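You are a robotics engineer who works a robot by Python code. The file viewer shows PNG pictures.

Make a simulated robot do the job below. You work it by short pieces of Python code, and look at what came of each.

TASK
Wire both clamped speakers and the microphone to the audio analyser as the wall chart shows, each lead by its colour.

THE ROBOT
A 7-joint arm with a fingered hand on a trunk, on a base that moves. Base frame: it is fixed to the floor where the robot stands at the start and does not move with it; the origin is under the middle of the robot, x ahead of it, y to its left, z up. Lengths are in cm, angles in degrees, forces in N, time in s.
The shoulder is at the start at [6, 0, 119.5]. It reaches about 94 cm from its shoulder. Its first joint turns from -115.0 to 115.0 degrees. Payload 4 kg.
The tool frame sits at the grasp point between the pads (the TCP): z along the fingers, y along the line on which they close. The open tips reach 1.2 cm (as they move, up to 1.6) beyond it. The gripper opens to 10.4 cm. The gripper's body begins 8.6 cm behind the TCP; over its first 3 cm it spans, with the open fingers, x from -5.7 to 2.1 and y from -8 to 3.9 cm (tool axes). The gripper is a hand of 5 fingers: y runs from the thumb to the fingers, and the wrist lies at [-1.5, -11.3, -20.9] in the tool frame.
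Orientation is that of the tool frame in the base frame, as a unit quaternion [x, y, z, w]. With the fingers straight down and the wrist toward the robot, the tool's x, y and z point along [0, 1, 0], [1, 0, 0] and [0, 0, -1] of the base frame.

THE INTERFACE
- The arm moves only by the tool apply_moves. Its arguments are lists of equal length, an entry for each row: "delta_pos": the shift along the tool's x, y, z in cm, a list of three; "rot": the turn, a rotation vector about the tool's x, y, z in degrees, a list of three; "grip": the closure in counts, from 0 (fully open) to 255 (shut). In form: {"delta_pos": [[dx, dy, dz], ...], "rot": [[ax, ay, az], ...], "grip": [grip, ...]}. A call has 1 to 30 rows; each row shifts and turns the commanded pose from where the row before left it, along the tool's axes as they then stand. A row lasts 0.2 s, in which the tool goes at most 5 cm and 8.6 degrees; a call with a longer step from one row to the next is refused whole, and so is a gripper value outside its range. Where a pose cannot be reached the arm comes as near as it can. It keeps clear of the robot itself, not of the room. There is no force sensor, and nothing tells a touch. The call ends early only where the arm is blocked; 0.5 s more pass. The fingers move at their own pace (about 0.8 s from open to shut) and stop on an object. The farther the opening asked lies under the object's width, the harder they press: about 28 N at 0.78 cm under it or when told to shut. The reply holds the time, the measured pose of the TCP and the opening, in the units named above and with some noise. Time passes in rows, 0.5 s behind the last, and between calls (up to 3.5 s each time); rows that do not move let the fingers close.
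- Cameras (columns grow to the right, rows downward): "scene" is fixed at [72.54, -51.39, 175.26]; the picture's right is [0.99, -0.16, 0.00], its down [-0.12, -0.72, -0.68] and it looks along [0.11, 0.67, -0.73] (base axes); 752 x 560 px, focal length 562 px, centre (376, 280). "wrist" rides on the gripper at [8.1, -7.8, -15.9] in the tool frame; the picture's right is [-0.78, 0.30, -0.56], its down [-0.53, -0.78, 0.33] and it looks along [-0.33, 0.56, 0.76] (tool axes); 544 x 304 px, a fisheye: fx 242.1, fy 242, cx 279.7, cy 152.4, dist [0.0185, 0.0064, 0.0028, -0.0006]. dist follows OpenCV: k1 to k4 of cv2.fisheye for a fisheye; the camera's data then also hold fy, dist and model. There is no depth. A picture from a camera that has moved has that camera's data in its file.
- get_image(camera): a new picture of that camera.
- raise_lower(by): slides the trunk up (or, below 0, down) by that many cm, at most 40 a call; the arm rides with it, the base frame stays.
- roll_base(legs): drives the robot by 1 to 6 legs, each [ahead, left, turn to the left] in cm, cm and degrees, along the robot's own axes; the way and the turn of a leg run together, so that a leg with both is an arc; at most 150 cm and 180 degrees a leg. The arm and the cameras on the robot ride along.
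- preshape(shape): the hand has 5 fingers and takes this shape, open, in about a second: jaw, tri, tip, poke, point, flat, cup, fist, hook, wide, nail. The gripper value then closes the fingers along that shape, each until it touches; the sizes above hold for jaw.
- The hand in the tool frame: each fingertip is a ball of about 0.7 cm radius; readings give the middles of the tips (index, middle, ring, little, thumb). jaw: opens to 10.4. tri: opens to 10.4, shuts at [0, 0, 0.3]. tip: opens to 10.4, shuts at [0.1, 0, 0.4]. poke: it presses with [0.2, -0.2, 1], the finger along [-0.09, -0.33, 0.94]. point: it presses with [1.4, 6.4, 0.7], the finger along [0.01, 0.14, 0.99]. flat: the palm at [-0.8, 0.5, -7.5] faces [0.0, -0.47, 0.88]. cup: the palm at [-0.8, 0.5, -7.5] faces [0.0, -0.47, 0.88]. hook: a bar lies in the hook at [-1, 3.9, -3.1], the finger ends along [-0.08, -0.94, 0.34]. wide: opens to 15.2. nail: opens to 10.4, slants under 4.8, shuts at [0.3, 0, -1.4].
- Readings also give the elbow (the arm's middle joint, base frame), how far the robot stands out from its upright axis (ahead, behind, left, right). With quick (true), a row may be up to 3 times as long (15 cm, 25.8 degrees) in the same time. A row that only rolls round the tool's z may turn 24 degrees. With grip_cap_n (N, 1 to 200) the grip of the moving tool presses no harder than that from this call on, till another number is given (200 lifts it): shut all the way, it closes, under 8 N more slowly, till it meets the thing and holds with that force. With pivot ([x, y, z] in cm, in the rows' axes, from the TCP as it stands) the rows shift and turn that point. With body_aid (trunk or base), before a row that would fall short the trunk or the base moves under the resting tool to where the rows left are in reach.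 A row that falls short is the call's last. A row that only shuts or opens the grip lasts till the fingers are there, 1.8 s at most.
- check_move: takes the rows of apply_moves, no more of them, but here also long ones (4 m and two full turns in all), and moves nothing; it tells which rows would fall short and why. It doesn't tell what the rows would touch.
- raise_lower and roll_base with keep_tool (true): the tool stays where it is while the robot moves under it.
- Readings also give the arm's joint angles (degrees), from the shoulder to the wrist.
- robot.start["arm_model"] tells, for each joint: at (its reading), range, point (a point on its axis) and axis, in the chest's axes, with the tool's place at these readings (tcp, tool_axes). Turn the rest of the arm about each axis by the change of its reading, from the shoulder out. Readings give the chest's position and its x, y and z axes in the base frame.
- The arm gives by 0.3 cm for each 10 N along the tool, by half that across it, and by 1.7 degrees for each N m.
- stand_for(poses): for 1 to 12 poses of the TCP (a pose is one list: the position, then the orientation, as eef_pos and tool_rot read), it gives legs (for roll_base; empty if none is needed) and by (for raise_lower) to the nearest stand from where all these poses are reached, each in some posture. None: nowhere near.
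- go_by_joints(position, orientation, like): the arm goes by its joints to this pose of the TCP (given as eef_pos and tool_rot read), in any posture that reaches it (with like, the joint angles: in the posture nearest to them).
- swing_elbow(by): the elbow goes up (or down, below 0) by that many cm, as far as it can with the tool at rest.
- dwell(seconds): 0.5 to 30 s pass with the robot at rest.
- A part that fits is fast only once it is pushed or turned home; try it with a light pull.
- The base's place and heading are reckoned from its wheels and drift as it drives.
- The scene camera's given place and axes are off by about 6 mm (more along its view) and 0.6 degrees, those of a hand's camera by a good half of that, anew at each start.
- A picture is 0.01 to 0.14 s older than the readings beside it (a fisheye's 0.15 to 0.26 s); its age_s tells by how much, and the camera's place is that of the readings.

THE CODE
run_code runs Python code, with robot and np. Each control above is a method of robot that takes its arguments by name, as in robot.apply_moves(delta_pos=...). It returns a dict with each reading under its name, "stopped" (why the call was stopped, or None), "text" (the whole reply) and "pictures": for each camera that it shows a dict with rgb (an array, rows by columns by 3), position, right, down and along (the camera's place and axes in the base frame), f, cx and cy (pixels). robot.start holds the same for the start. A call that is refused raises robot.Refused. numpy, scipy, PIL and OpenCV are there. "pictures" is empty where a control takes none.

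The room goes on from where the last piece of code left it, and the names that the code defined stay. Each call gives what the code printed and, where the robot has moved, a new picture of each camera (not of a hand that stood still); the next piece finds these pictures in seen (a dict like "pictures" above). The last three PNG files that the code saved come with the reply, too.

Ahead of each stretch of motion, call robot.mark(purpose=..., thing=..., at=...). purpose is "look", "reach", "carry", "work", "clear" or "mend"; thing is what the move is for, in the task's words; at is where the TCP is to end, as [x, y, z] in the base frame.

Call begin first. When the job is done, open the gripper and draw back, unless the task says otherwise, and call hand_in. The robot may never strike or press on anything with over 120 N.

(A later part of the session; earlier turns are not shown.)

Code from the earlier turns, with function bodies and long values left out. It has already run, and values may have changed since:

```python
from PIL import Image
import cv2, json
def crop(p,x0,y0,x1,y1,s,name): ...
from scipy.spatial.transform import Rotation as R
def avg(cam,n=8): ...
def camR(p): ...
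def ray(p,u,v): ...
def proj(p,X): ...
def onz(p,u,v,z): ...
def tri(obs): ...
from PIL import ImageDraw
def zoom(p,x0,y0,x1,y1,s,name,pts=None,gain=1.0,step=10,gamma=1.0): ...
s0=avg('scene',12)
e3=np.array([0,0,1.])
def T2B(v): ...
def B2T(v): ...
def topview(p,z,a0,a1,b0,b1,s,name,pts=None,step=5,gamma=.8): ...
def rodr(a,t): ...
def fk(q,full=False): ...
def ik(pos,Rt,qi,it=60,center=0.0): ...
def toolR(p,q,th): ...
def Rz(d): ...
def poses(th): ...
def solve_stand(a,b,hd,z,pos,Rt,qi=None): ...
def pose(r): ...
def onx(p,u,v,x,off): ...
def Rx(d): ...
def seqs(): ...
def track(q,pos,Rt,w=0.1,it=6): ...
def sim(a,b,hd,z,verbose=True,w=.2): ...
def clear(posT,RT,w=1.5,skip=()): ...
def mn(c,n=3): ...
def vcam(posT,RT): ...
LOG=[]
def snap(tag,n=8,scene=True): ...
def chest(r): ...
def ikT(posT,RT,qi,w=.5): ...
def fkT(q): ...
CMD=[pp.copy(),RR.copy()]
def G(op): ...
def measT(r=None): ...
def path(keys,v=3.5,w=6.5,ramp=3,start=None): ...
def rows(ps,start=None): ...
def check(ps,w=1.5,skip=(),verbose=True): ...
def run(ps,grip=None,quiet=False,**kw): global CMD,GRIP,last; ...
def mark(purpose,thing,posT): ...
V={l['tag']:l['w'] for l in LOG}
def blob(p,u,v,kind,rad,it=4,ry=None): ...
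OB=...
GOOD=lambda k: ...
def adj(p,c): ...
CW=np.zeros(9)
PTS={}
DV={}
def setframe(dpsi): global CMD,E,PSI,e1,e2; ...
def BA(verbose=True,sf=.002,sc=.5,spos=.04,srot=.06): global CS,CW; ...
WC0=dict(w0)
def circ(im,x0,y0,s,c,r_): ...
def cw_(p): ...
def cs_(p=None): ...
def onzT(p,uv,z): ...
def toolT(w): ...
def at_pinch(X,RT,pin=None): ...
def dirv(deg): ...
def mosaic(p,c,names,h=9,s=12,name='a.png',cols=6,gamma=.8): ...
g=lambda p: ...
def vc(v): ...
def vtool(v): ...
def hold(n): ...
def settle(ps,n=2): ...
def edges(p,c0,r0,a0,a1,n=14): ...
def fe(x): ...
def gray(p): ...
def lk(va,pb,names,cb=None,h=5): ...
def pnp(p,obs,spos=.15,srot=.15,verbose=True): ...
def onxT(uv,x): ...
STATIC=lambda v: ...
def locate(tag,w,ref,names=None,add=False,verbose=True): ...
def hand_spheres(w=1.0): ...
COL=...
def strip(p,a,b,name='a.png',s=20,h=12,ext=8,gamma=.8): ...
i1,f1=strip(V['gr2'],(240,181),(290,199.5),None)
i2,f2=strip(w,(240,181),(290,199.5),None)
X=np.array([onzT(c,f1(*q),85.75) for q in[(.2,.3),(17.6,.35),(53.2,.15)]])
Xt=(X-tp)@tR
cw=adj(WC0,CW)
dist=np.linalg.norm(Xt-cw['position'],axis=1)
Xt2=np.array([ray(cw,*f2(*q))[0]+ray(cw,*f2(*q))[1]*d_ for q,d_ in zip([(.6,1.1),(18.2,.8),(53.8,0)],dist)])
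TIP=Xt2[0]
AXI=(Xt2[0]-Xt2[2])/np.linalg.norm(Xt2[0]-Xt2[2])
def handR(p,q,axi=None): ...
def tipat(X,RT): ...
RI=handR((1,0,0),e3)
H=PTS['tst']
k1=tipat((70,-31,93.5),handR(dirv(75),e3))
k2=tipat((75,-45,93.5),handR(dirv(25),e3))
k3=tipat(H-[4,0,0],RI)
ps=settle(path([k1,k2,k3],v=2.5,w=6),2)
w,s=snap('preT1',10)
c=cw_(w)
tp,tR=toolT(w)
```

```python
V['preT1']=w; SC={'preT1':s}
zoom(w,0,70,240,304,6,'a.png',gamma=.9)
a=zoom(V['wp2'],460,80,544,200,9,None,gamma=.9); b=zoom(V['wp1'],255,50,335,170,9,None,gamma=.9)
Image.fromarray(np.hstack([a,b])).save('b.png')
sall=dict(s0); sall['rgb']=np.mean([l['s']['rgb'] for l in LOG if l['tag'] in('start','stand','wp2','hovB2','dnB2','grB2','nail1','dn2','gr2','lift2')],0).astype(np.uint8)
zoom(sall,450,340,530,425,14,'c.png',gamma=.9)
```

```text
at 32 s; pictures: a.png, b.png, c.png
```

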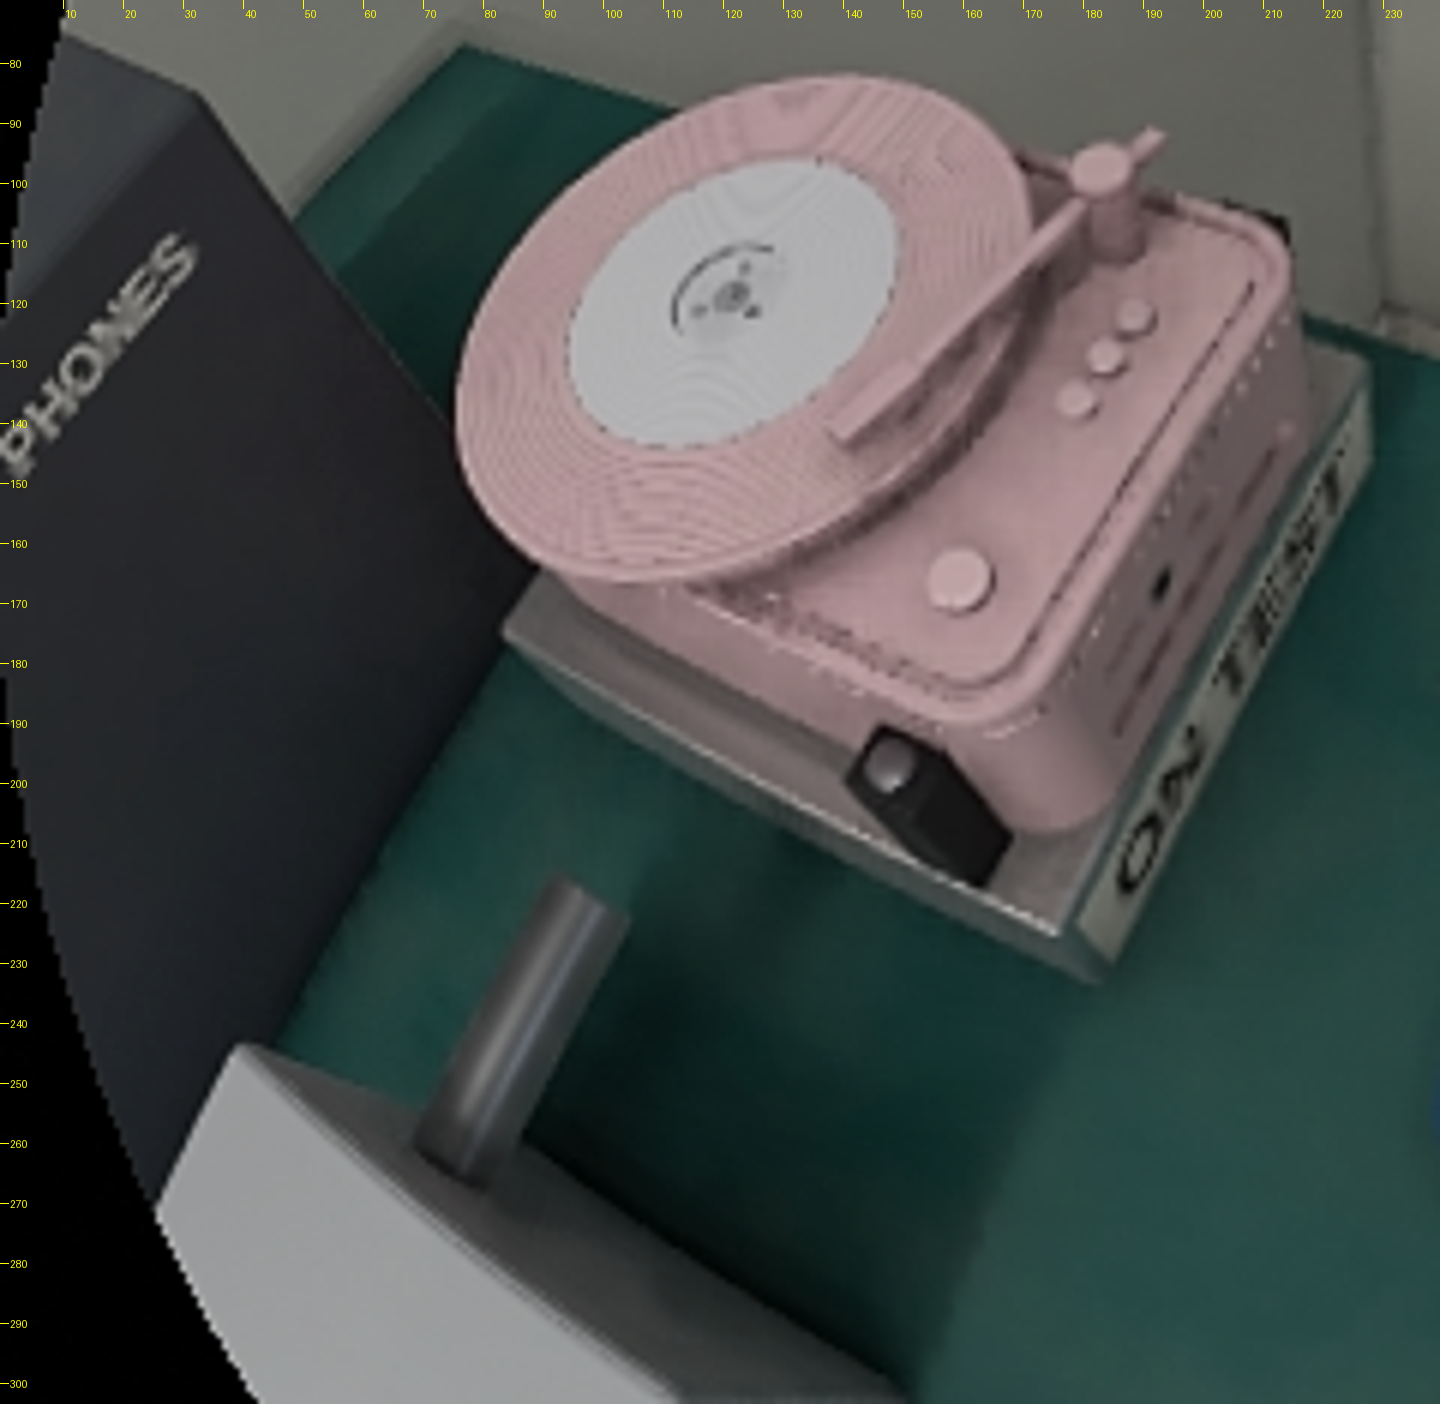

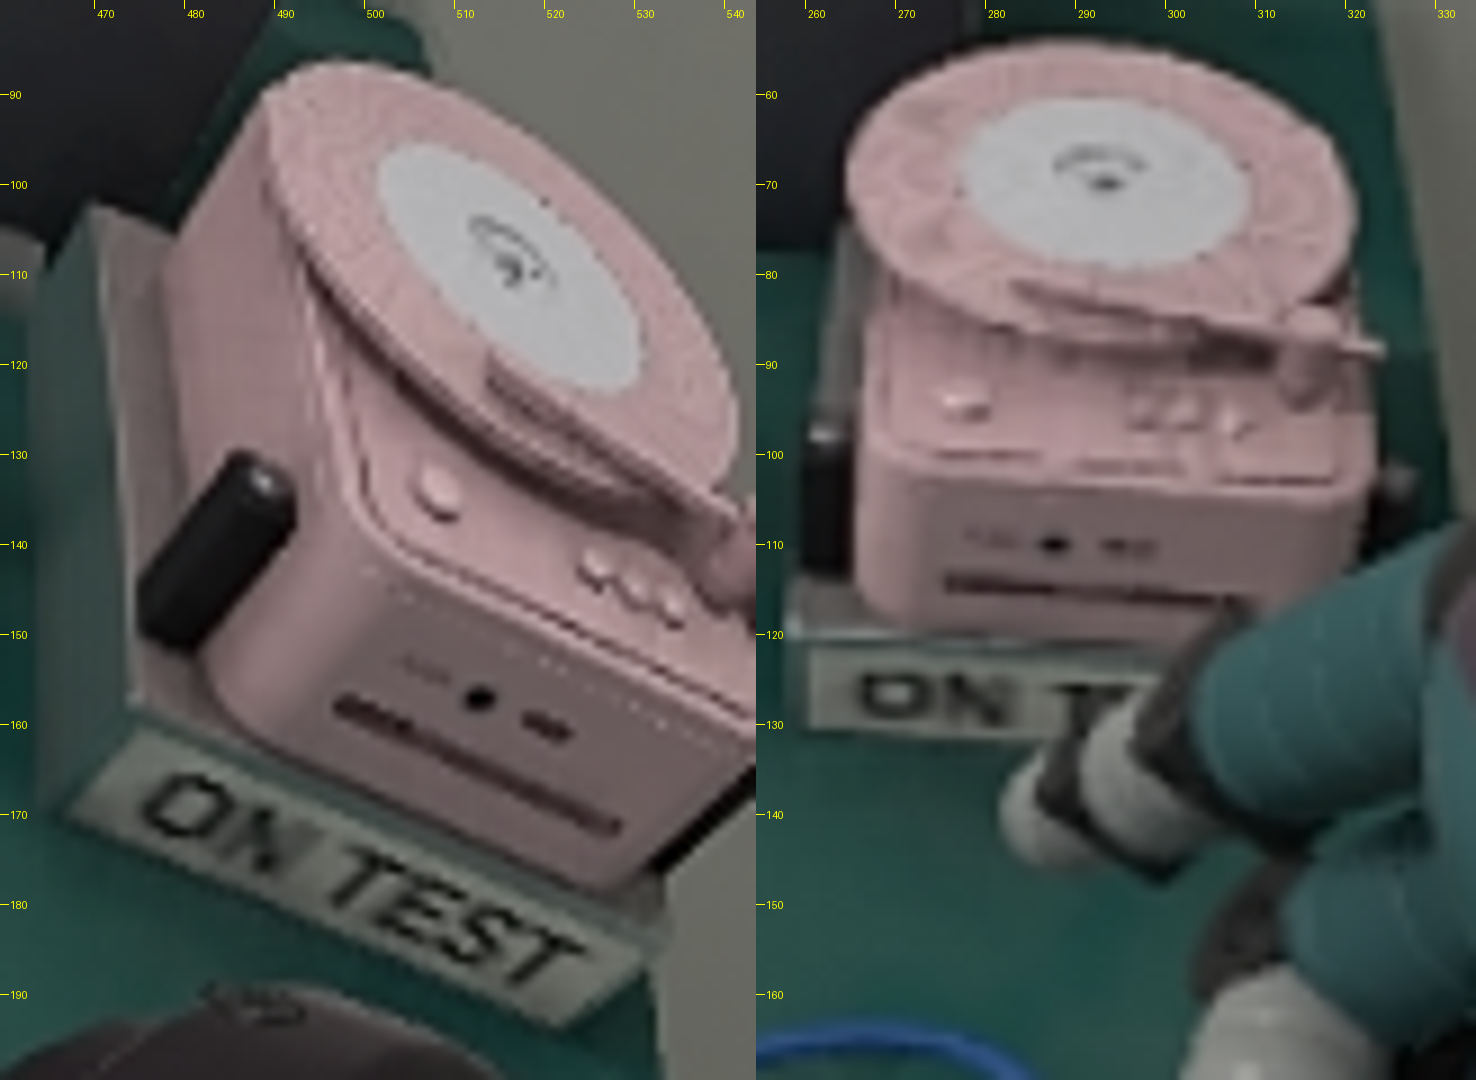

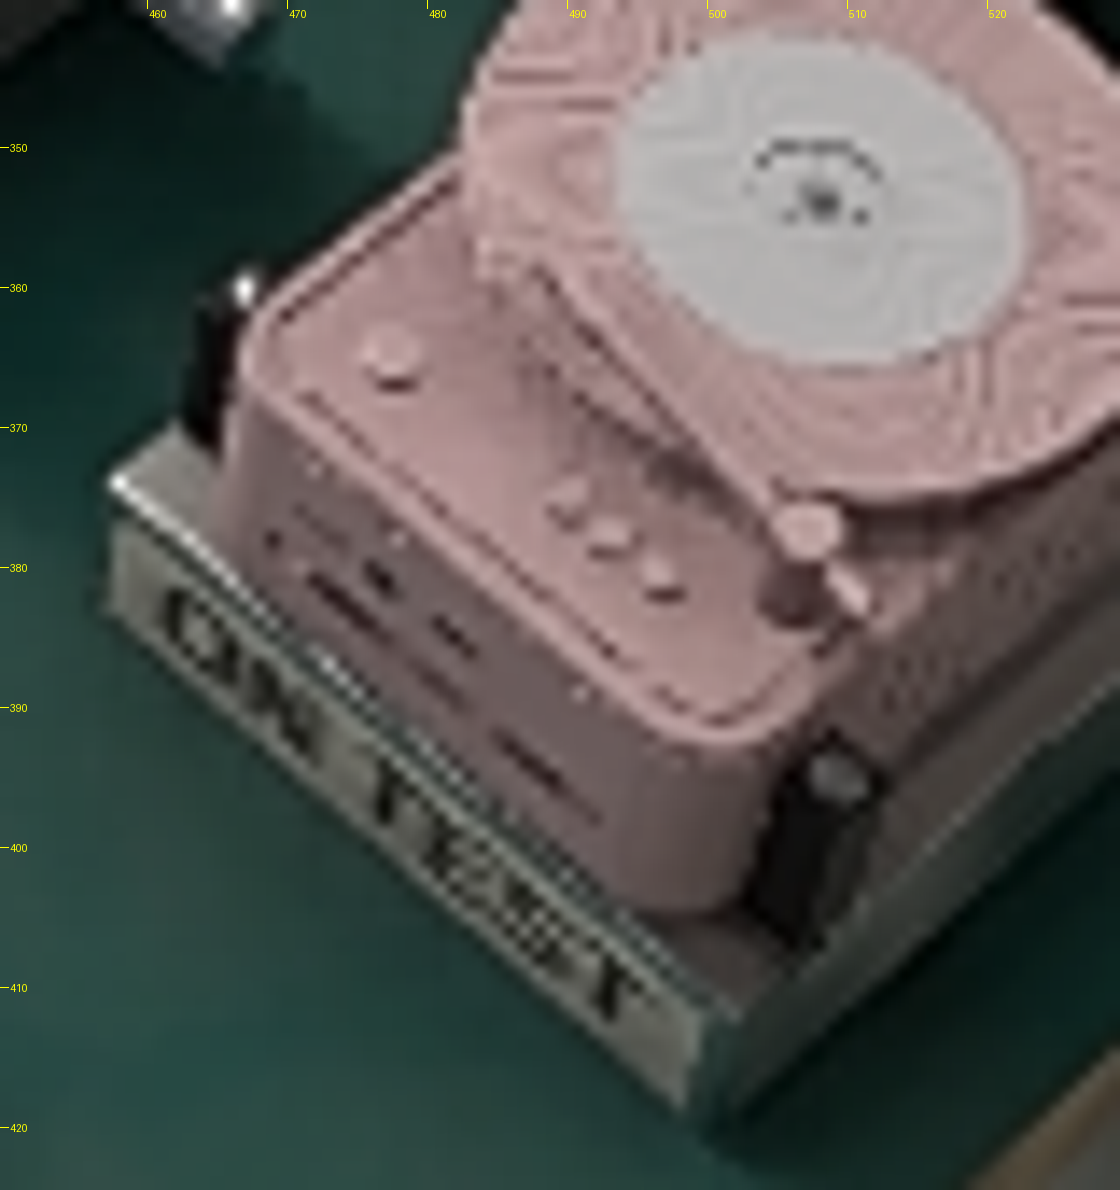

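```python
OB['preT1']={'tK':(159.3,166.0),'tb1':(178.7,136.0),'tb2':(183.7,128.8),'tb3':(188.5,122.0),'tP':(182.7,97.3),'tdisc':(121.8,118.8),'tst':blob(w,192.9,167.1,'dark',3.3),
 'tlTL':(178.8,223.2),'tlBL':(184.5,230.7),'tlTR':(227,133.7),'tlBR':(228.5,146.2),'aTRf':(32.8,84.8),'tBR':(77,76.7),'mTRb':(39.7,243.2),'tO':(189.5,213.7)}
print(OB['preT1']['tst'])
OB['wp2'].update(tK=(508.4,133.6),tb1=(526.1,141.7),tb2=(530.3,144.2),tb3=(534.5,146.6),tlTL=(474.7,159.7),tlBL=(466.8,169.7),tlTR=(531.9,185.4),tlBR=(521.7,194.2),tO=(480.6,169.1))
OB['wp1'].update(tK=(277.7,93.6),tb1=(297.5,94.5),tb2=(302.3,95.1),tb3=(307.4,95.8),tP=(316.6,85.3),tlTL=(260.1,121.7),tlBL=(260.1,130.4),tO=(269.9,126.7))
OB['scene'].update(tK=(477.4,364.6),tb1=(490.4,374.5),tb2=(493.2,377.6),tb3=(496.6,380.4),tP=(507.2,377.4),tlTL=(458.1,376.8),tlBL=(457.1,383.1),tlTR=(499.6,412.5),tlBR=(498.5,418.8),tO=(463.8,384.6),tst=(476.63,380.9))
BA(verbose='g',spos=.15,srot=.15)
print({k:PTS[k].round(2).tolist() for k in PTS if k[0]=='t'})
i1,f1=strip(V['lift2'],(240,181),(290,199.5),None); i2,f2=strip(w,(240,181),(290,199.5),None)
Image.fromarray(np.vstack([i1,i2])).save('a.png')
tp,tR=vtool('preT1'); print('tool-cmd',tp-CMD[0],np.degrees(R.from_matrix(tR@CMD[1].T).as_rotvec()),'tip',tp+tR@TIP)
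zoom(s,450,385,475,410,36,'b.png',gamma=.7,step=2,pts=proj(cs_(),[T2B(tp+tR@(TIP-AXI*t)) for t in(0,.5,1)]))
```

```text
(193.09, 167.1)
cost 155.41442008482838 296
CW [ 0.47  0.15  0.18 -0.25  0.13  0.03 -0.   -0.08  0.05] f% -0.09602417375733423 [0.04 0.04 0.06 0.12 0.13 0.11]
CS [-0.1  -0.3   0.02  0.51 -0.62 -0.46  0.    0.02  0.05] f% 0.04590896758504649
scene rms 0.23 None [('lidF', [-0.8, 0.0])]
stand rms 0.3 [ 0.02  0.05  0.08 -0.1   0.04  0.04] [('mTL', [0.3, 1.2])]
wp1 rms 0.23 [ 0.09 -0.04  0.11 -0.04  0.08 -0.07] [('oB', [-0.5, -0.7])]
wp2 rms 0.23 [-0.02 -0.01 -0.04 -0.03  0.08 -0.08] []
hovB2 rms 0.16 [-0.15 -0.01  0.08 -0.01 -0.08  0.01] []
dnB2 rms 0.17 [-0.09 -0.09  0.09  0.07 -0.08  0.05] []
preT1 rms 0.29 [ 0.14 -0.17 -0.04  0.17 -0.08  0.02] [('tO', [0.1, -1.2])]
S1 [100.77 -26.59  97.54] [0.16 0.11 0.12]
S2 [100.75 -31.6   97.54] [0.15 0.1  0.12]
S3 [100.73 -36.61  97.54] [0.15 0.1  0.12]
S4 [100.71 -41.61  97.54] [0.15 0.1  0.12]
S5 [100.69 -46.62  97.54] [0.15 0.11 0.12]
mic [ 83.58 -36.55  90.12] [0.1  0.08 0.13]
ref [ 83.63 -19.08  90.7 ] [0.12 0.11 0.13]
tst [ 83.52 -52.11  90.69] [0.1  0.1  0.13]
{'tBR': [114.32, -61.09, 85.25], 'tdisc': [90.86, -52.78, 92.79], 'tst': [83.52, -52.11, 90.69], 'tK': [85.25, -50.48, 92.32], 'tO': [83.47, -49.54, 86.63], 'tP': [86.27, -56.15, 93.67], 'tb1': [85.26, -53.4, 92.36], 'tb2': [85.22, -54.15, 92.37], 'tb3': [85.22, -54.92, 92.34], 'tlBL': [83.55, -48.02, 85.44], 'tlBR': [83.44, -58.18, 85.46], 'tlTL': [83.57, -48.05, 87.61], 'tlTR': [83.42, -58.11, 87.79]}
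Traceback (most recent call last):
  File "code44", line 10, in <module>
    i1,f1=strip(V['lift2'],(240,181),(290,199.5),None); i2,f2=strip(w,(240,181),(290,199.5),None)
                ~^^^^^^^^^
KeyError: 'lift2'
at 32 s; pictures: none, as the robot has not moved
```

```python
def Lg(tag): return [l for l in LOG if l['tag']==tag][-1]
i1,f1=strip(Lg('lift2')['w'],(240,181),(290,199.5),None); i2,f2=strip(w,(240,181),(290,199.5),None)
Image.fromarray(np.vstack([i1,i2])).save('a.png')
tp,tR=vtool('preT1'); print('tool-cmd',tp-CMD[0],np.degrees(R.from_matrix(tR@CMD[1].T).as_rotvec()),'tip',tp+tR@TIP, tR@AXI)
zoom(s,450,385,475,410,36,'b.png',gamma=.7,step=2,pts=proj(cs_(),[T2B(tp+tR@(TIP-AXI*t)) for t in(0,.5,1)]))
```

```text
tool-cmd [ 0.05 -0.11  0.07] [-0.01  0.18  0.14] tip [ 79.5  -52.25  90.85] [ 1.  0. -0.]
at 32 s; pictures: a.png, b.png
```

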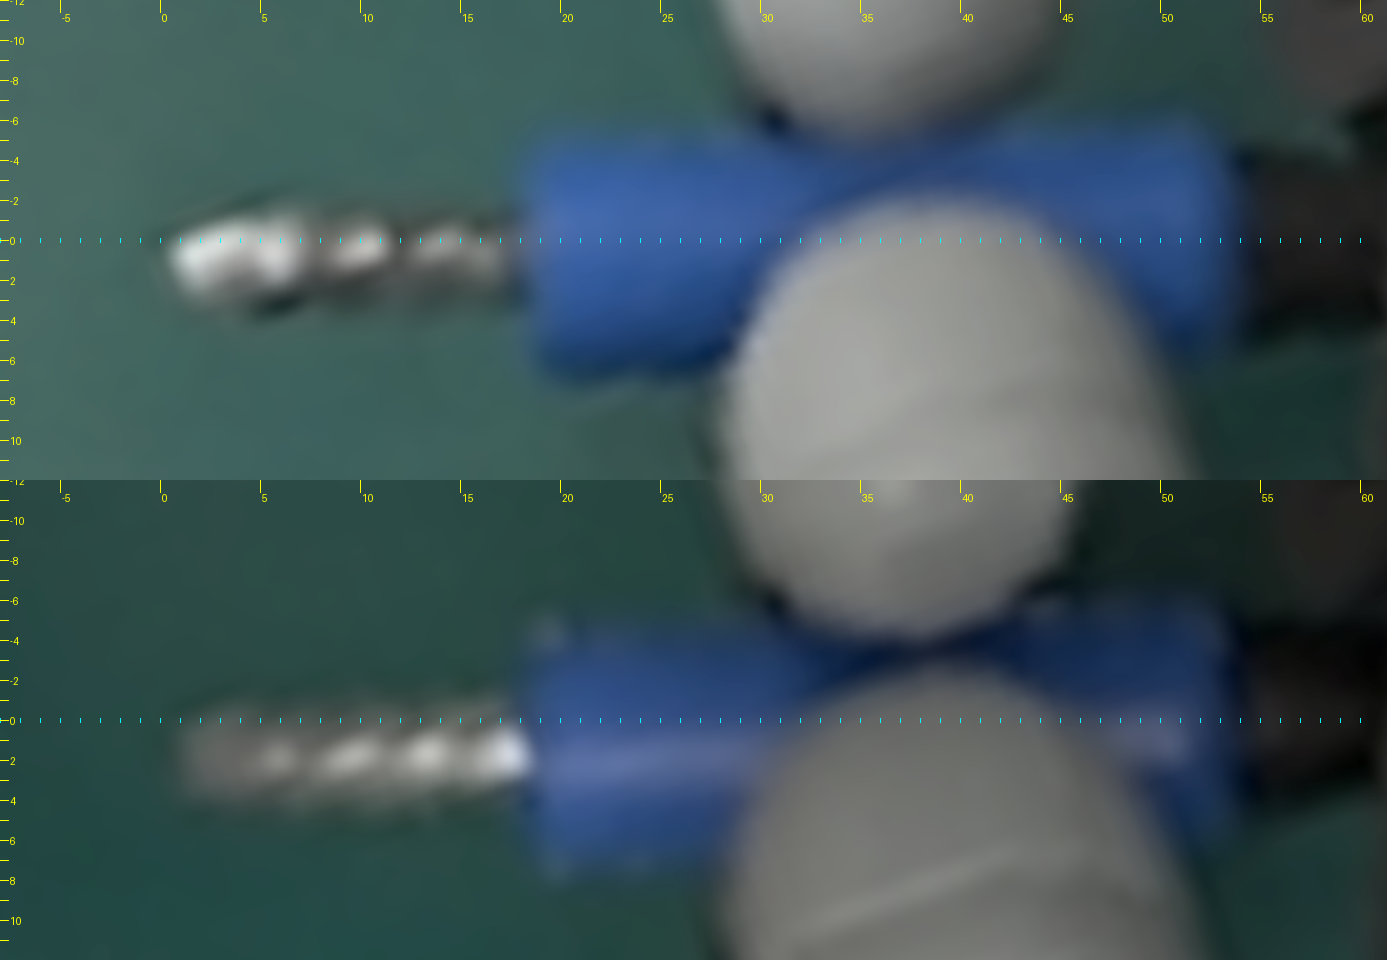

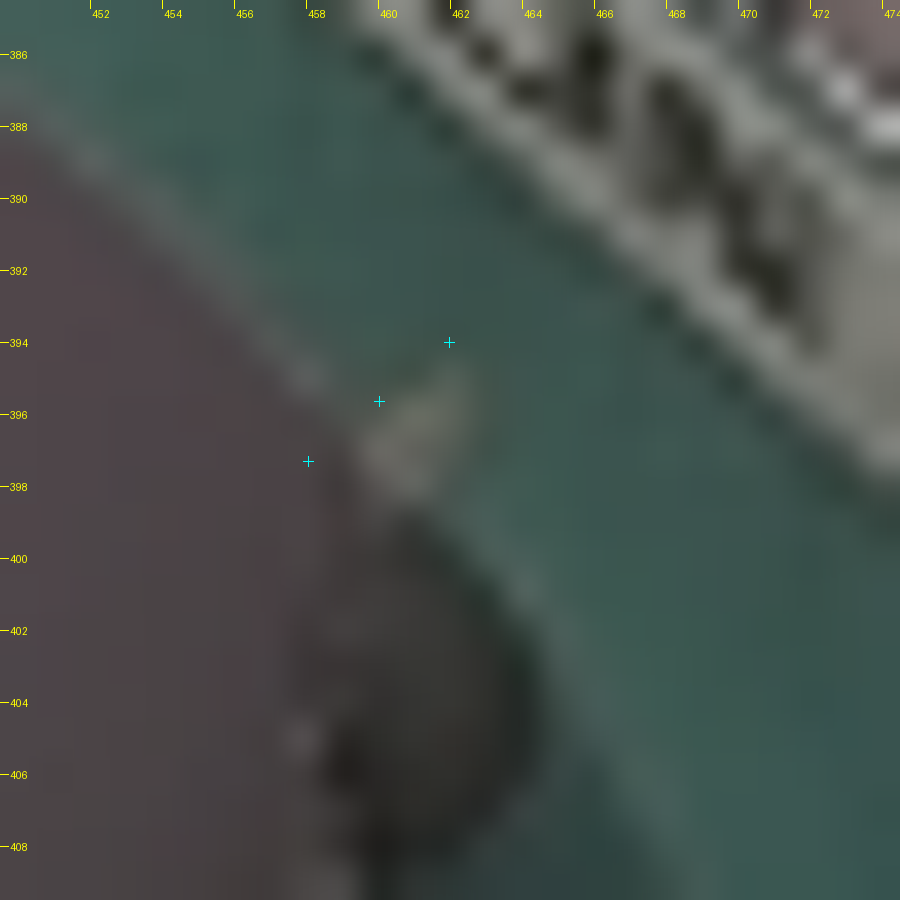

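```python
c=vc('preT1'); tp,tR=vtool('preT1'); H=PTS['tst']
X,e=tri([(c,*f2(.8,2.0)),(cs_(),462.35,395.25)]); X=B2T(X); print('tri tip',X,e,'hole',H)
# in-hand estimate from the bench pose
DV['gr2']=pnp(V['gr2'],lk('dnB2',V['gr2'],STATIC('dnB2'))); c2=vc('gr2'); tp2,tR2=vtool('gr2')
Xg=np.array([onzT(c2,f1(*q),PTS['B2'][2]) for q in[(.2,.3),(17.6,.35),(53.2,.15)]]); Xt=(Xg-tp2)@tR2; print('bench pose now',tp+Xt@tR.T)
cw=adj(WC0,CW); dist=np.linalg.norm(Xt-cw['position'],axis=1)
for q,d_ in zip([(.8,2.0),(18.3,1.4),(53.8,-.1)],dist):
    o_,r_=ray(c,*f2(*q)); print(B2T(o_+r_*d_),B2T(r_))
o_,r_=ray(cs_(),462.35,395.25); print(B2T(r_))
```

```text
tri tip [ 79.55 -52.33  90.49] [0.0, 0.0] hole [ 83.52 -52.11  90.69]
pnp 14 rms 0.28 [ 0.06 -0.09  0.08  0.01 -0.09 -0.11] [('mTRb', [-0.8, -0.3])]
bench pose now [[ 79.53 -52.32  90.84]
 [ 78.21 -52.31  90.83]
 [ 75.54 -52.27  90.81]]
[ 79.49 -52.21  90.78] [ 0.18 -0.39 -0.9 ]
[ 78.16 -52.24  90.79] [ 0.11 -0.4  -0.91]
[ 75.5  -52.28  90.82] [-0.04 -0.4  -0.91]
[ 0.46  0.3  -0.84]
at 32 s; pictures: none, as the robot has not moved
```

```python
Xtip=np.array([79.55,-52.33,90.51]); Xr=np.array([75.54,-52.27,90.88])
TIP=(Xtip-tp)@tR; AXI=((Xtip-Xr)/np.linalg.norm(Xtip-Xr))@tR; print(TIP,AXI)
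def aim(X,p,q,tp,tR):
    Rs=handR(p,q); Ps=np.array(X,float)-Rs@TIP
    return (CMD[0]+Ps-tp,Rs@tR.T@CMD[1])
tg=aim(H-[.5,0,0],(1,0,0),e3,tp,tR)
ps=settle(path([tg],v=1.2,w=3,ramp=2),2); print(mn(clear(*tg)))
run(ps)
w,s=snap('preT2',10)
c,tp,tR=locate('preT2',w,'preT1'); print('tip',tp+tR@TIP,'hole',H)
zoom(w,200,140,300,220,13,'a.png',gamma=.7,pts=proj(c,[T2B(H),T2B(tp+tR@TIP)]))
zoom(s,462,370,492,400,30,'b.png',gamma=.7,step=2,pts=proj(cs_(),[T2B(tp+tR@(TIP-AXI*t)) for t in(0,.5,1)]+[T2B(H)]))
```

```text
[ 2.49 -0.3   0.47] [0.83 0.02 0.55]
[('tst', 2.5), ('tstb', 3.6), ('table', 4.7)]
t 33.2 at [ 80.72 -52.45  89.69] err [ 0.07 -0.11  0.07] [ 0.22  0.05 -0.22] open 0.21 tips [0.43, 0.73, -1.34] [0.31, -1.26, -1.55] q [27.5, 72.2, 10.0, 97.8, 29.1, -42.5, 30.2] trunk [34.14, -2.39, 129.65]
pnp 10 rms 0.41 [ 0.09  0.02  0.08 -0.    0.11 -0.11] [('tlTR', [0.9, -1.3])]
tool-CMD [ 0.19 -0.25 -0.02] [ 0.22  0.27 -0.32]
tip [ 83.17 -52.27  90.59] hole [ 83.52 -52.11  90.69]
at 34 s; pictures: scene, wrist, a.png, b.png
```

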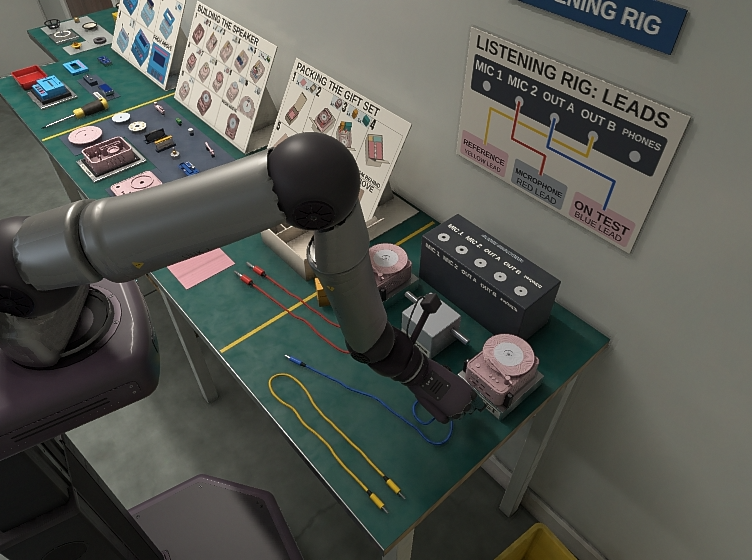

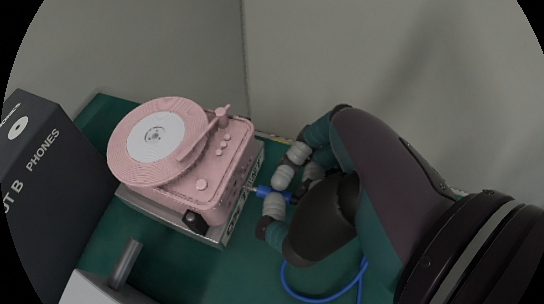

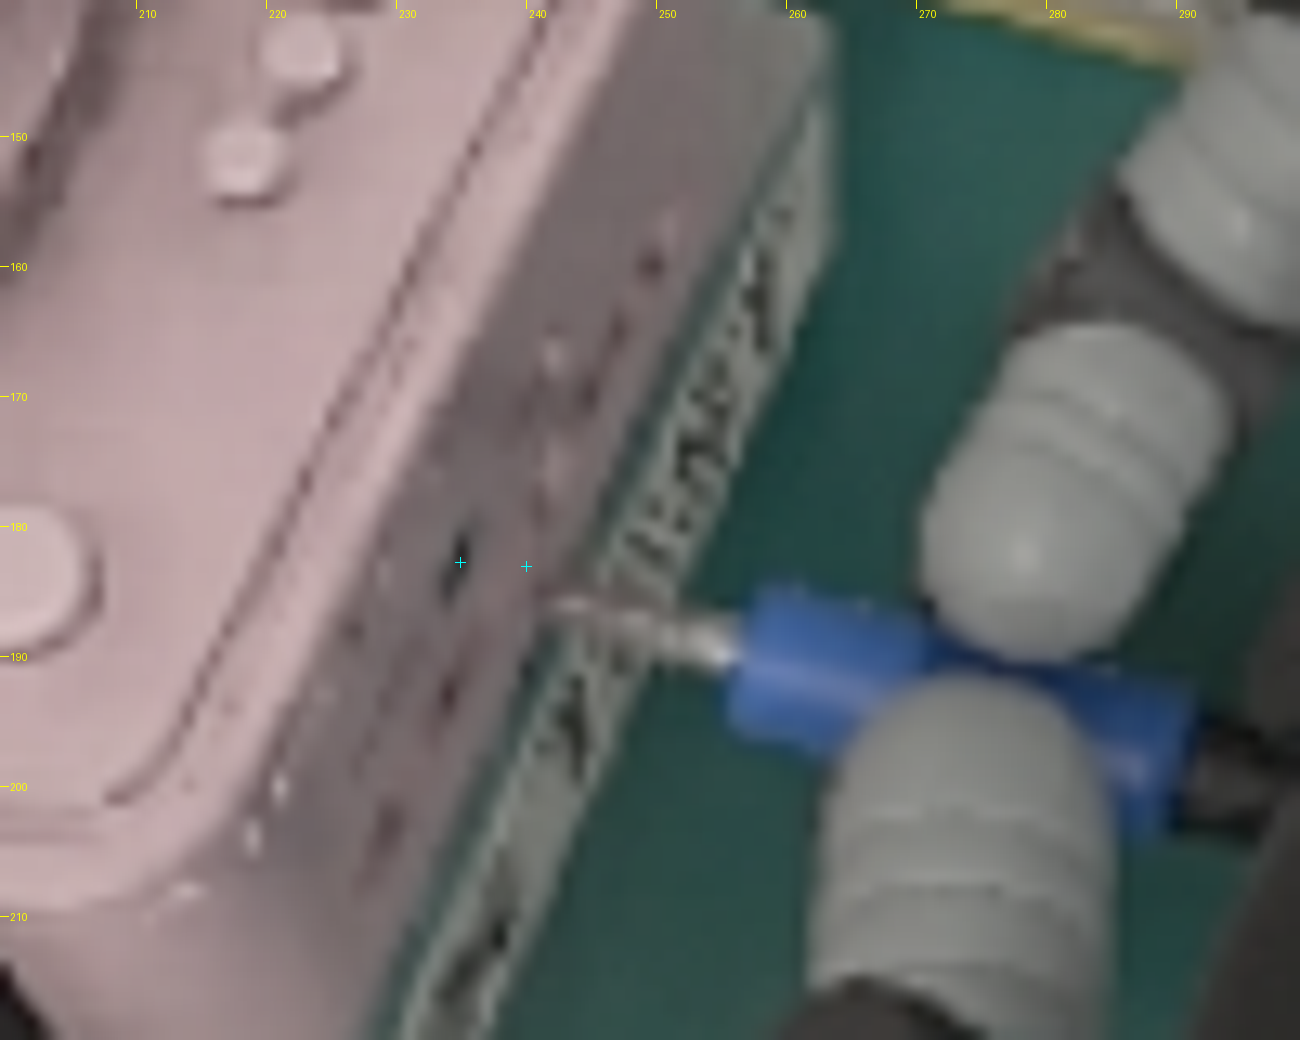

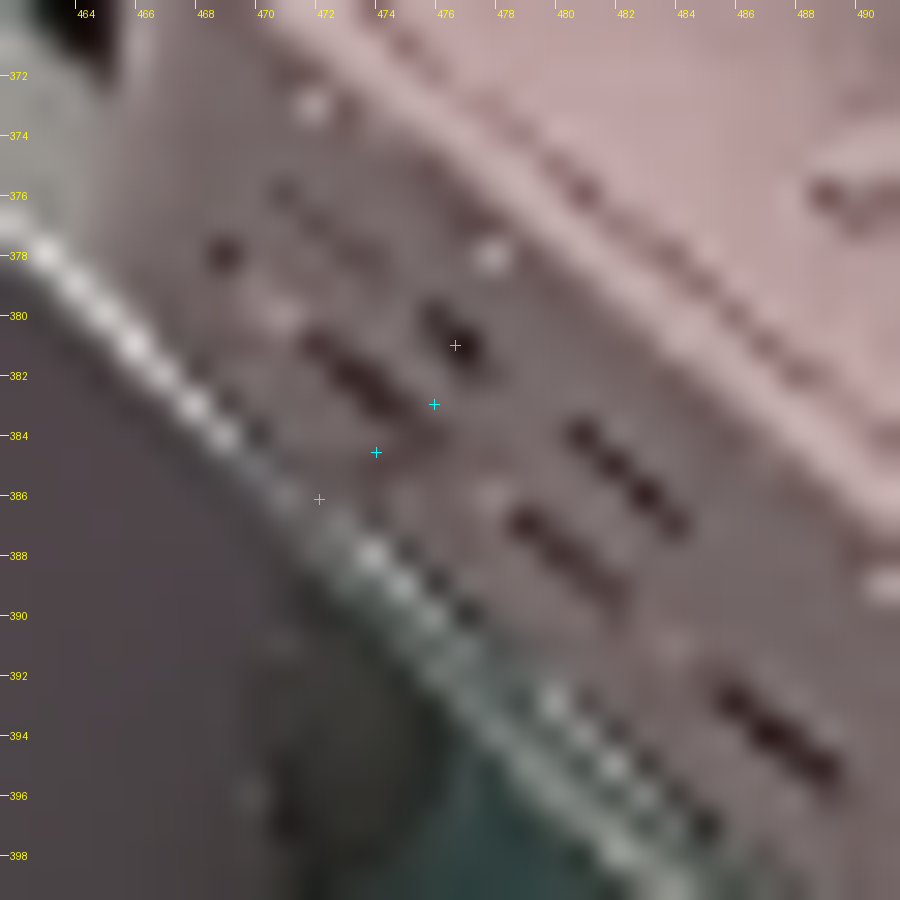

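```python
def sdiff(s,bg,x0,y0,x1,y1,sc,name,pts=None,k=6):
    A=s['rgb'].astype(float);B=bg['rgb'].astype(float)
    g_=np.median((A[y0:y1,x0:x1]+3)/(B[y0:y1,x0:x1]+3)); D=np.clip(128+k*(A-B*g_),0,255).astype(np.uint8)
    return zoom(D,x0,y0,x1,y1,sc,name,pts=pts,step=2)
sdiff(s,Lg('preT1')['s'],462,370,492,400,30,'b.png',pts=proj(cs_(),[T2B(tp+tR@(TIP-AXI*t)) for t in(0,.5,1)]+[T2B(H)]))
i1,f1=strip(V['preT1'],(240,181),(290,199.5),None,ext=12); i2,f2=strip(w,(240,181),(290,199.5),None,ext=12)
Image.fromarray(np.vstack([i1,i2])).save('a.png')
def bodyline(p,a,b,col,ts,half=9):
    a=np.array(a,float);b=np.array(b,float);d=(b-a)/np.linalg.norm(b-a);n=np.array([-d[1],d[0]]); A=p['rgb'].astype(np.float32)
    ns=np.arange(-half,half,.1); out=[]
    for t in ts:
        P_=a+t*d+ns[:,None]*n; v=cv2.remap(A,P_[:,0][None].astype(np.float32),P_[:,1][None].astype(np.float32),cv2.INTER_LINEAR)[0]; f=COL[col](v)
        top=np.percentile(f,85); i=np.argmax(f); e=[]
        for sg,bgv in((-1,f[:8].mean()),(1,f[-8:].mean())):
            j=i
            while 0<j<len(f)-1 and f[j]>(top+bgv)/2: j+=sg
            e.append(ns[j])
        out.append((t,*e))
    return np.array(out)
for v in('gr2','preT1','preT2'):
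    b=bodyline(V[v],(240,181),(290,199.5),'blue',[20,21,22,23,24,25,26,50,51,52]); print(v,b[:7,1:].mean(0),b[:7,1:].mean(),b[7:,1:].mean(0),b[7:,1:].mean())
print(blob(w,234.6,183.3,'dark',3.5),proj(c,T2B(H)))
```

```text
gr2 [-5.7   6.41] 0.3571428571428239 [-6.7   6.53] -0.08333333333336501
preT1 [-4.71  7.23] 1.2571428571428205 [-6.3   5.93] -0.18333333333336466
preT2 [-4.17  7.57] 1.6999999999999618 [-6.67  5.2 ] -0.7333333333333627
(234.7, 183.01) [234.9 182.8]
at 34 s; pictures: b.png, a.png
```

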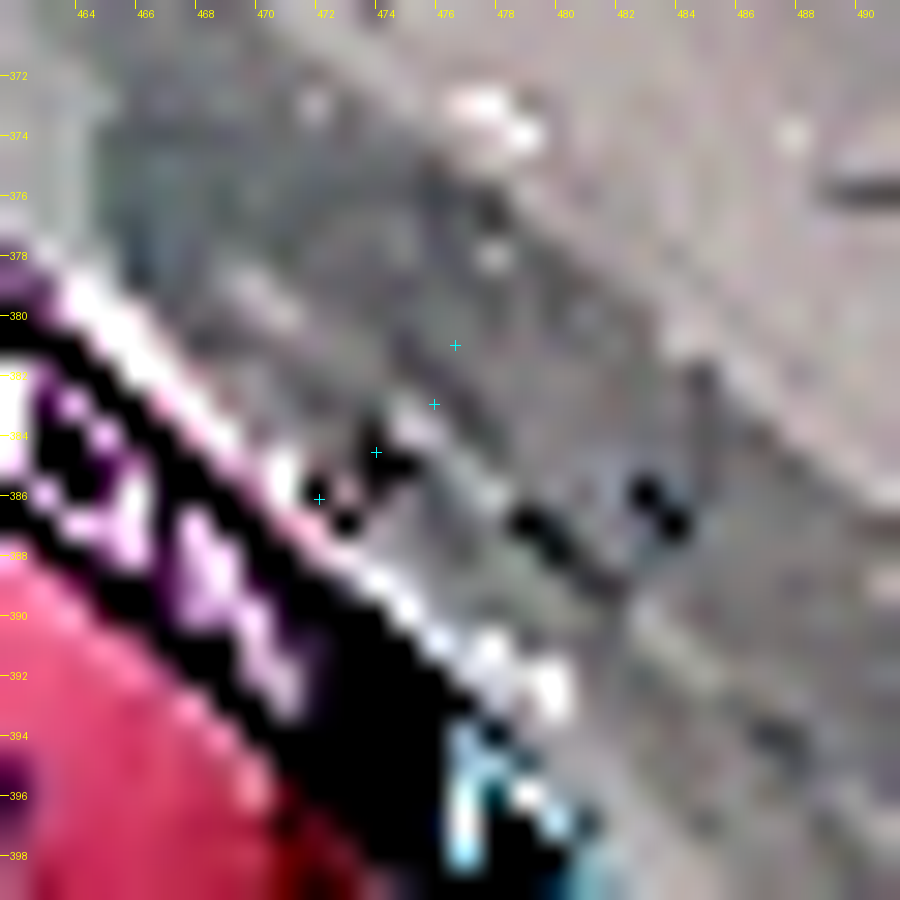

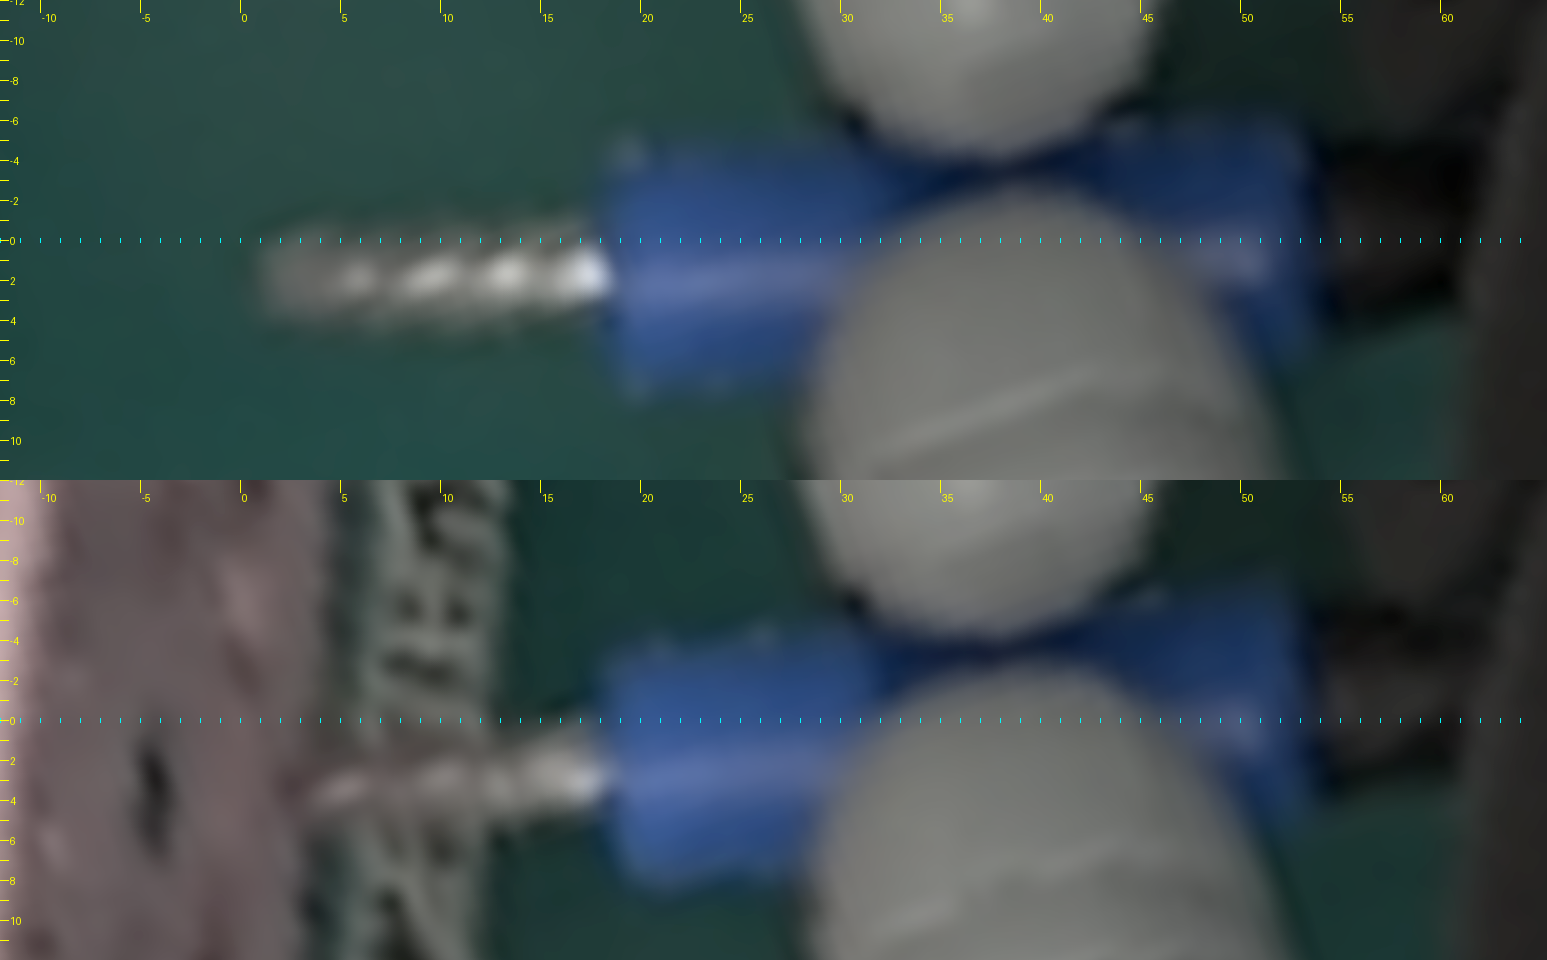

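```python
def tip_from_wrist(uv,y_tool):
    o_,d_=ray(adj(WC0,CW),*uv); return o_+d_*(y_tool-o_[1])/d_[1]
T2=tip_from_wrist(f2(1.0,3.5),TIP[1]); print(T2,tp+tR@T2)
J=np.array([proj(cs_(),T2B(H+np.eye(3)[i]*.5))-proj(cs_(),T2B(H)) for i in range(3)])*2; print(J)
TIP=T2
d=H-(tp+tR@TIP); d[0]=0; print(d)
ps=settle([(CMD[0]+d*.5,CMD[1]),(CMD[0]+d,CMD[1])],2)
run(ps)
w,s=snap('preT3',10)
c,tp,tR=locate('preT3',w,'preT1'); print('tip',tp+tR@TIP,'hole',H)
i2,f2=strip(w,(240,181),(290,199.5),'a.png',ext=12)
b=bodyline(w,(240,181),(290,199.5),'blue',[20,21,22,23,24,25,26,50,51,52]); print(b[:7,1:].mean(),b[7:,1:].mean())
pts=proj(cs_(),[T2B(tp+tR@(TIP-AXI*t)) for t in(0,.5,1)]+[T2B(H)])
Image.fromarray(np.hstack([zoom(s,464,372,488,396,30,None,gamma=.7,step=2,pts=pts),sdiff(s,Lg('preT1')['s'],464,372,488,396,30,None,pts=pts)])).save('b.png')
```

```text
[ 2.37 -0.3   0.76] [ 83.23 -52.26  90.28]
[[ 3.75 -3.16]
 [-4.24 -3.56]
 [ 0.72 -3.16]]
[0.   0.16 0.4 ]
t 34.4 at [ 80.62 -52.2   90.03] err [-0.03 -0.01  0.  ] [ 0.22  0.05 -0.22] open 0.21 tips [0.43, 0.73, -1.34] [0.33, -1.09, -1.46] q [27.5, 71.6, 10.1, 98.6, 29.2, -42.7, 30.2] trunk [34.14, -2.39, 129.65]
pnp 9 rms 0.32 [ 0.05 -0.14  0.15 -0.05  0.11 -0.03] [('tlTR', [0.5, -0.9])]
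tool-CMD [ 0.03 -0.24 -0.08] [ 0.2   0.26 -0.31]
tip [ 83.07 -52.1   90.62] hole [ 83.52 -52.11  90.69]
1.7571428571428187 -0.8333333333333623
at 34 s; pictures: scene, wrist, a.png, b.png
```

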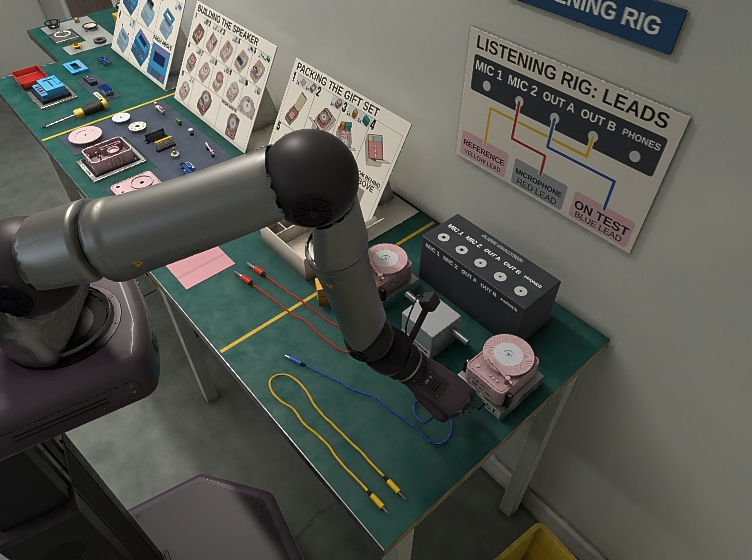

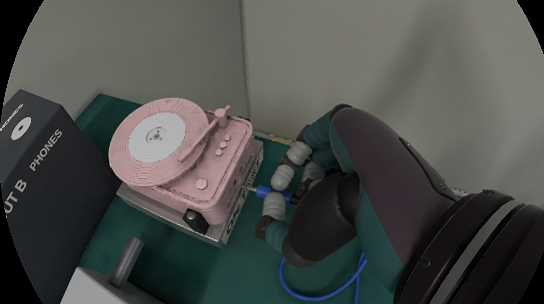

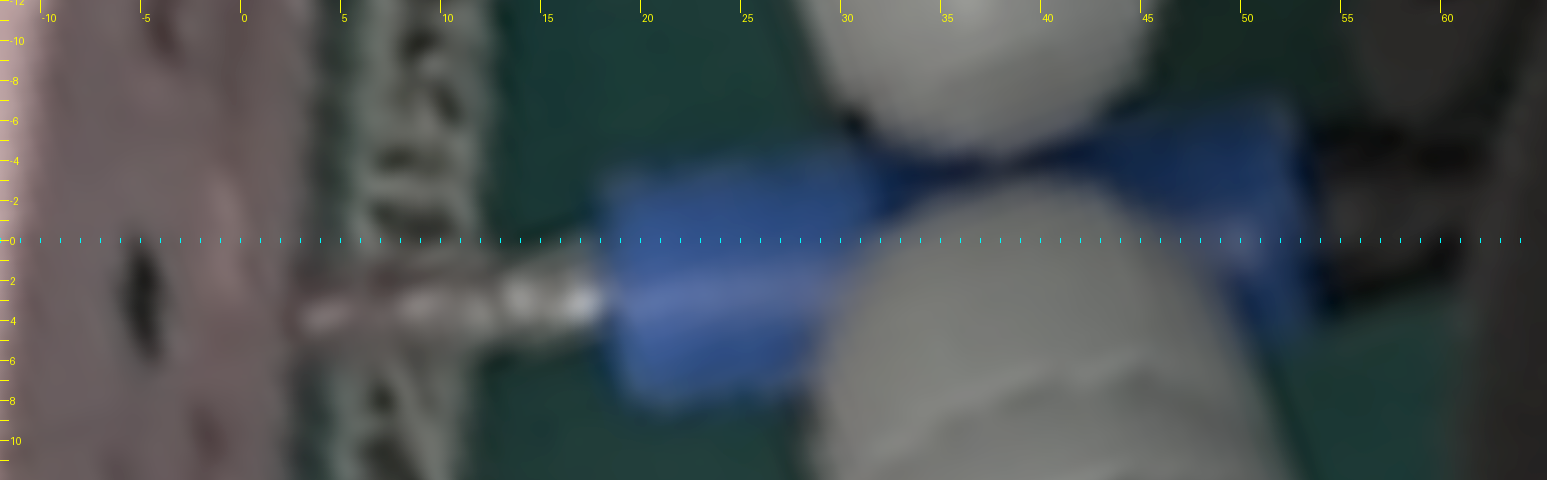

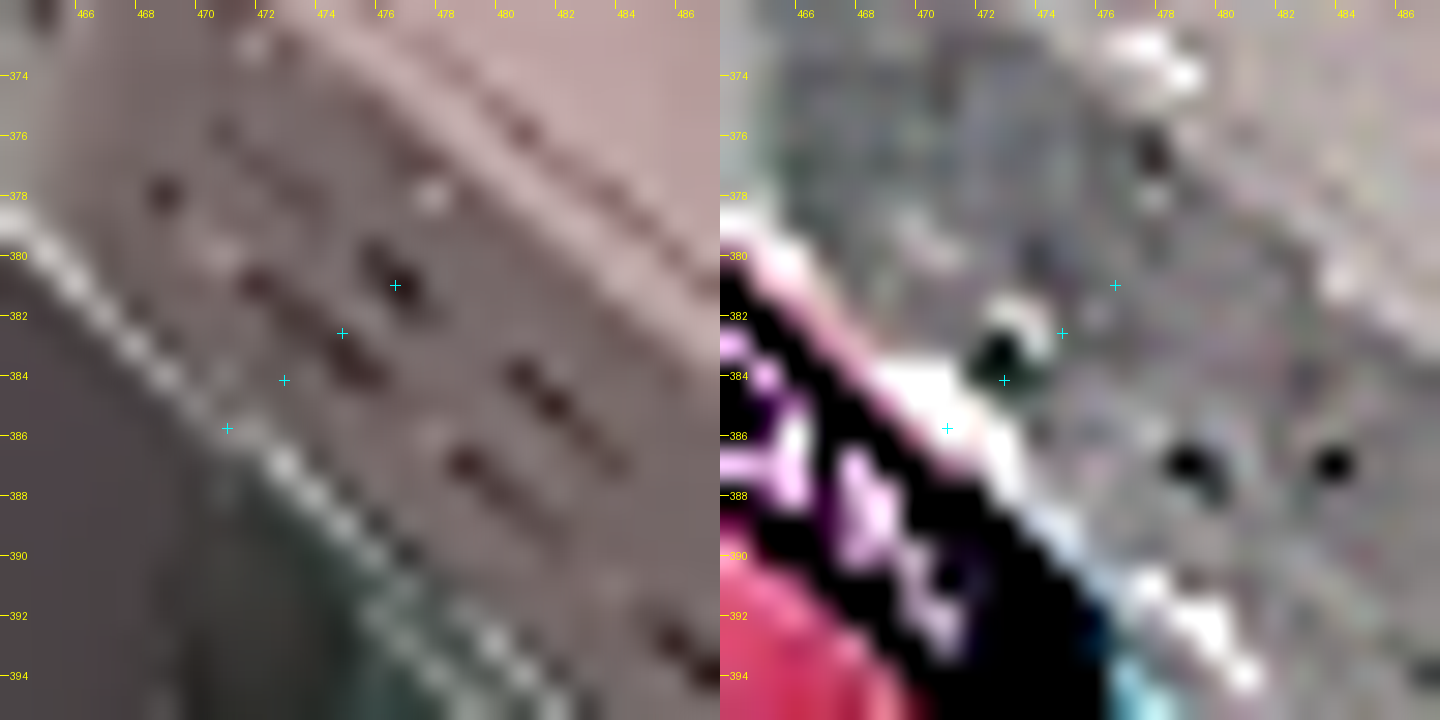

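```python
def steps(ds,n=2):
    p=CMD[0].copy(); out=[]
    for d in ds: p=p+np.array(d,float); out.append((p.copy(),CMD[1]))
    return settle(out,n)
mark('work','blue lead plug into ON TEST speaker',CMD[0]+[1.8,0,-.25])
run(steps([(.2,-.045,.03),(.2,0,0),(.15,0,0),(.2,0,-.02),(.2,0,-.05)]))
w,s=snap('inT1',8)
c,tp,tR=locate('inT1',w,'preT1'); print('tip',tp+tR@TIP,'hole',H,proj(c,T2B(H)))
i2,f2=strip(w,(240,181),(290,199.5),'a.png',ext=12)
b=bodyline(w,(240,181),(290,199.5),'blue',[20,21,22,23,24,25,26,50,51,52]); print(b[:7,1:].mean(),b[7:,1:].mean())
zoom(s,464,372,488,396,30,'b.png',gamma=.7,step=2)
```

```text
t 35.9 at [ 81.56 -52.34  90.02] err [-0.04 -0.11  0.03] [ 0.42  0.14 -0.42] open 0.21 tips [0.43, 0.73, -1.34] [0.33, -1.09, -1.46] q [26.6, 71.7, 10.0, 97.2, 30.7, -41.7, 29.3] trunk [34.13, -2.4, 129.65]
pnp 8 rms 0.3 [ 0.17 -0.07  0.19 -0.06  0.06  0.01] [('tlTR', [0.9, 0.0])]
tool-CMD [-0.04 -0.21 -0.02] [ 0.29  0.26 -0.35]
tip [ 83.96 -52.11  90.65] hole [ 83.52 -52.11  90.69] [244.76 186.18]
1.6857142857142478 -0.6166666666666965
at 36 s; pictures: scene, wrist, a.png, b.png
```

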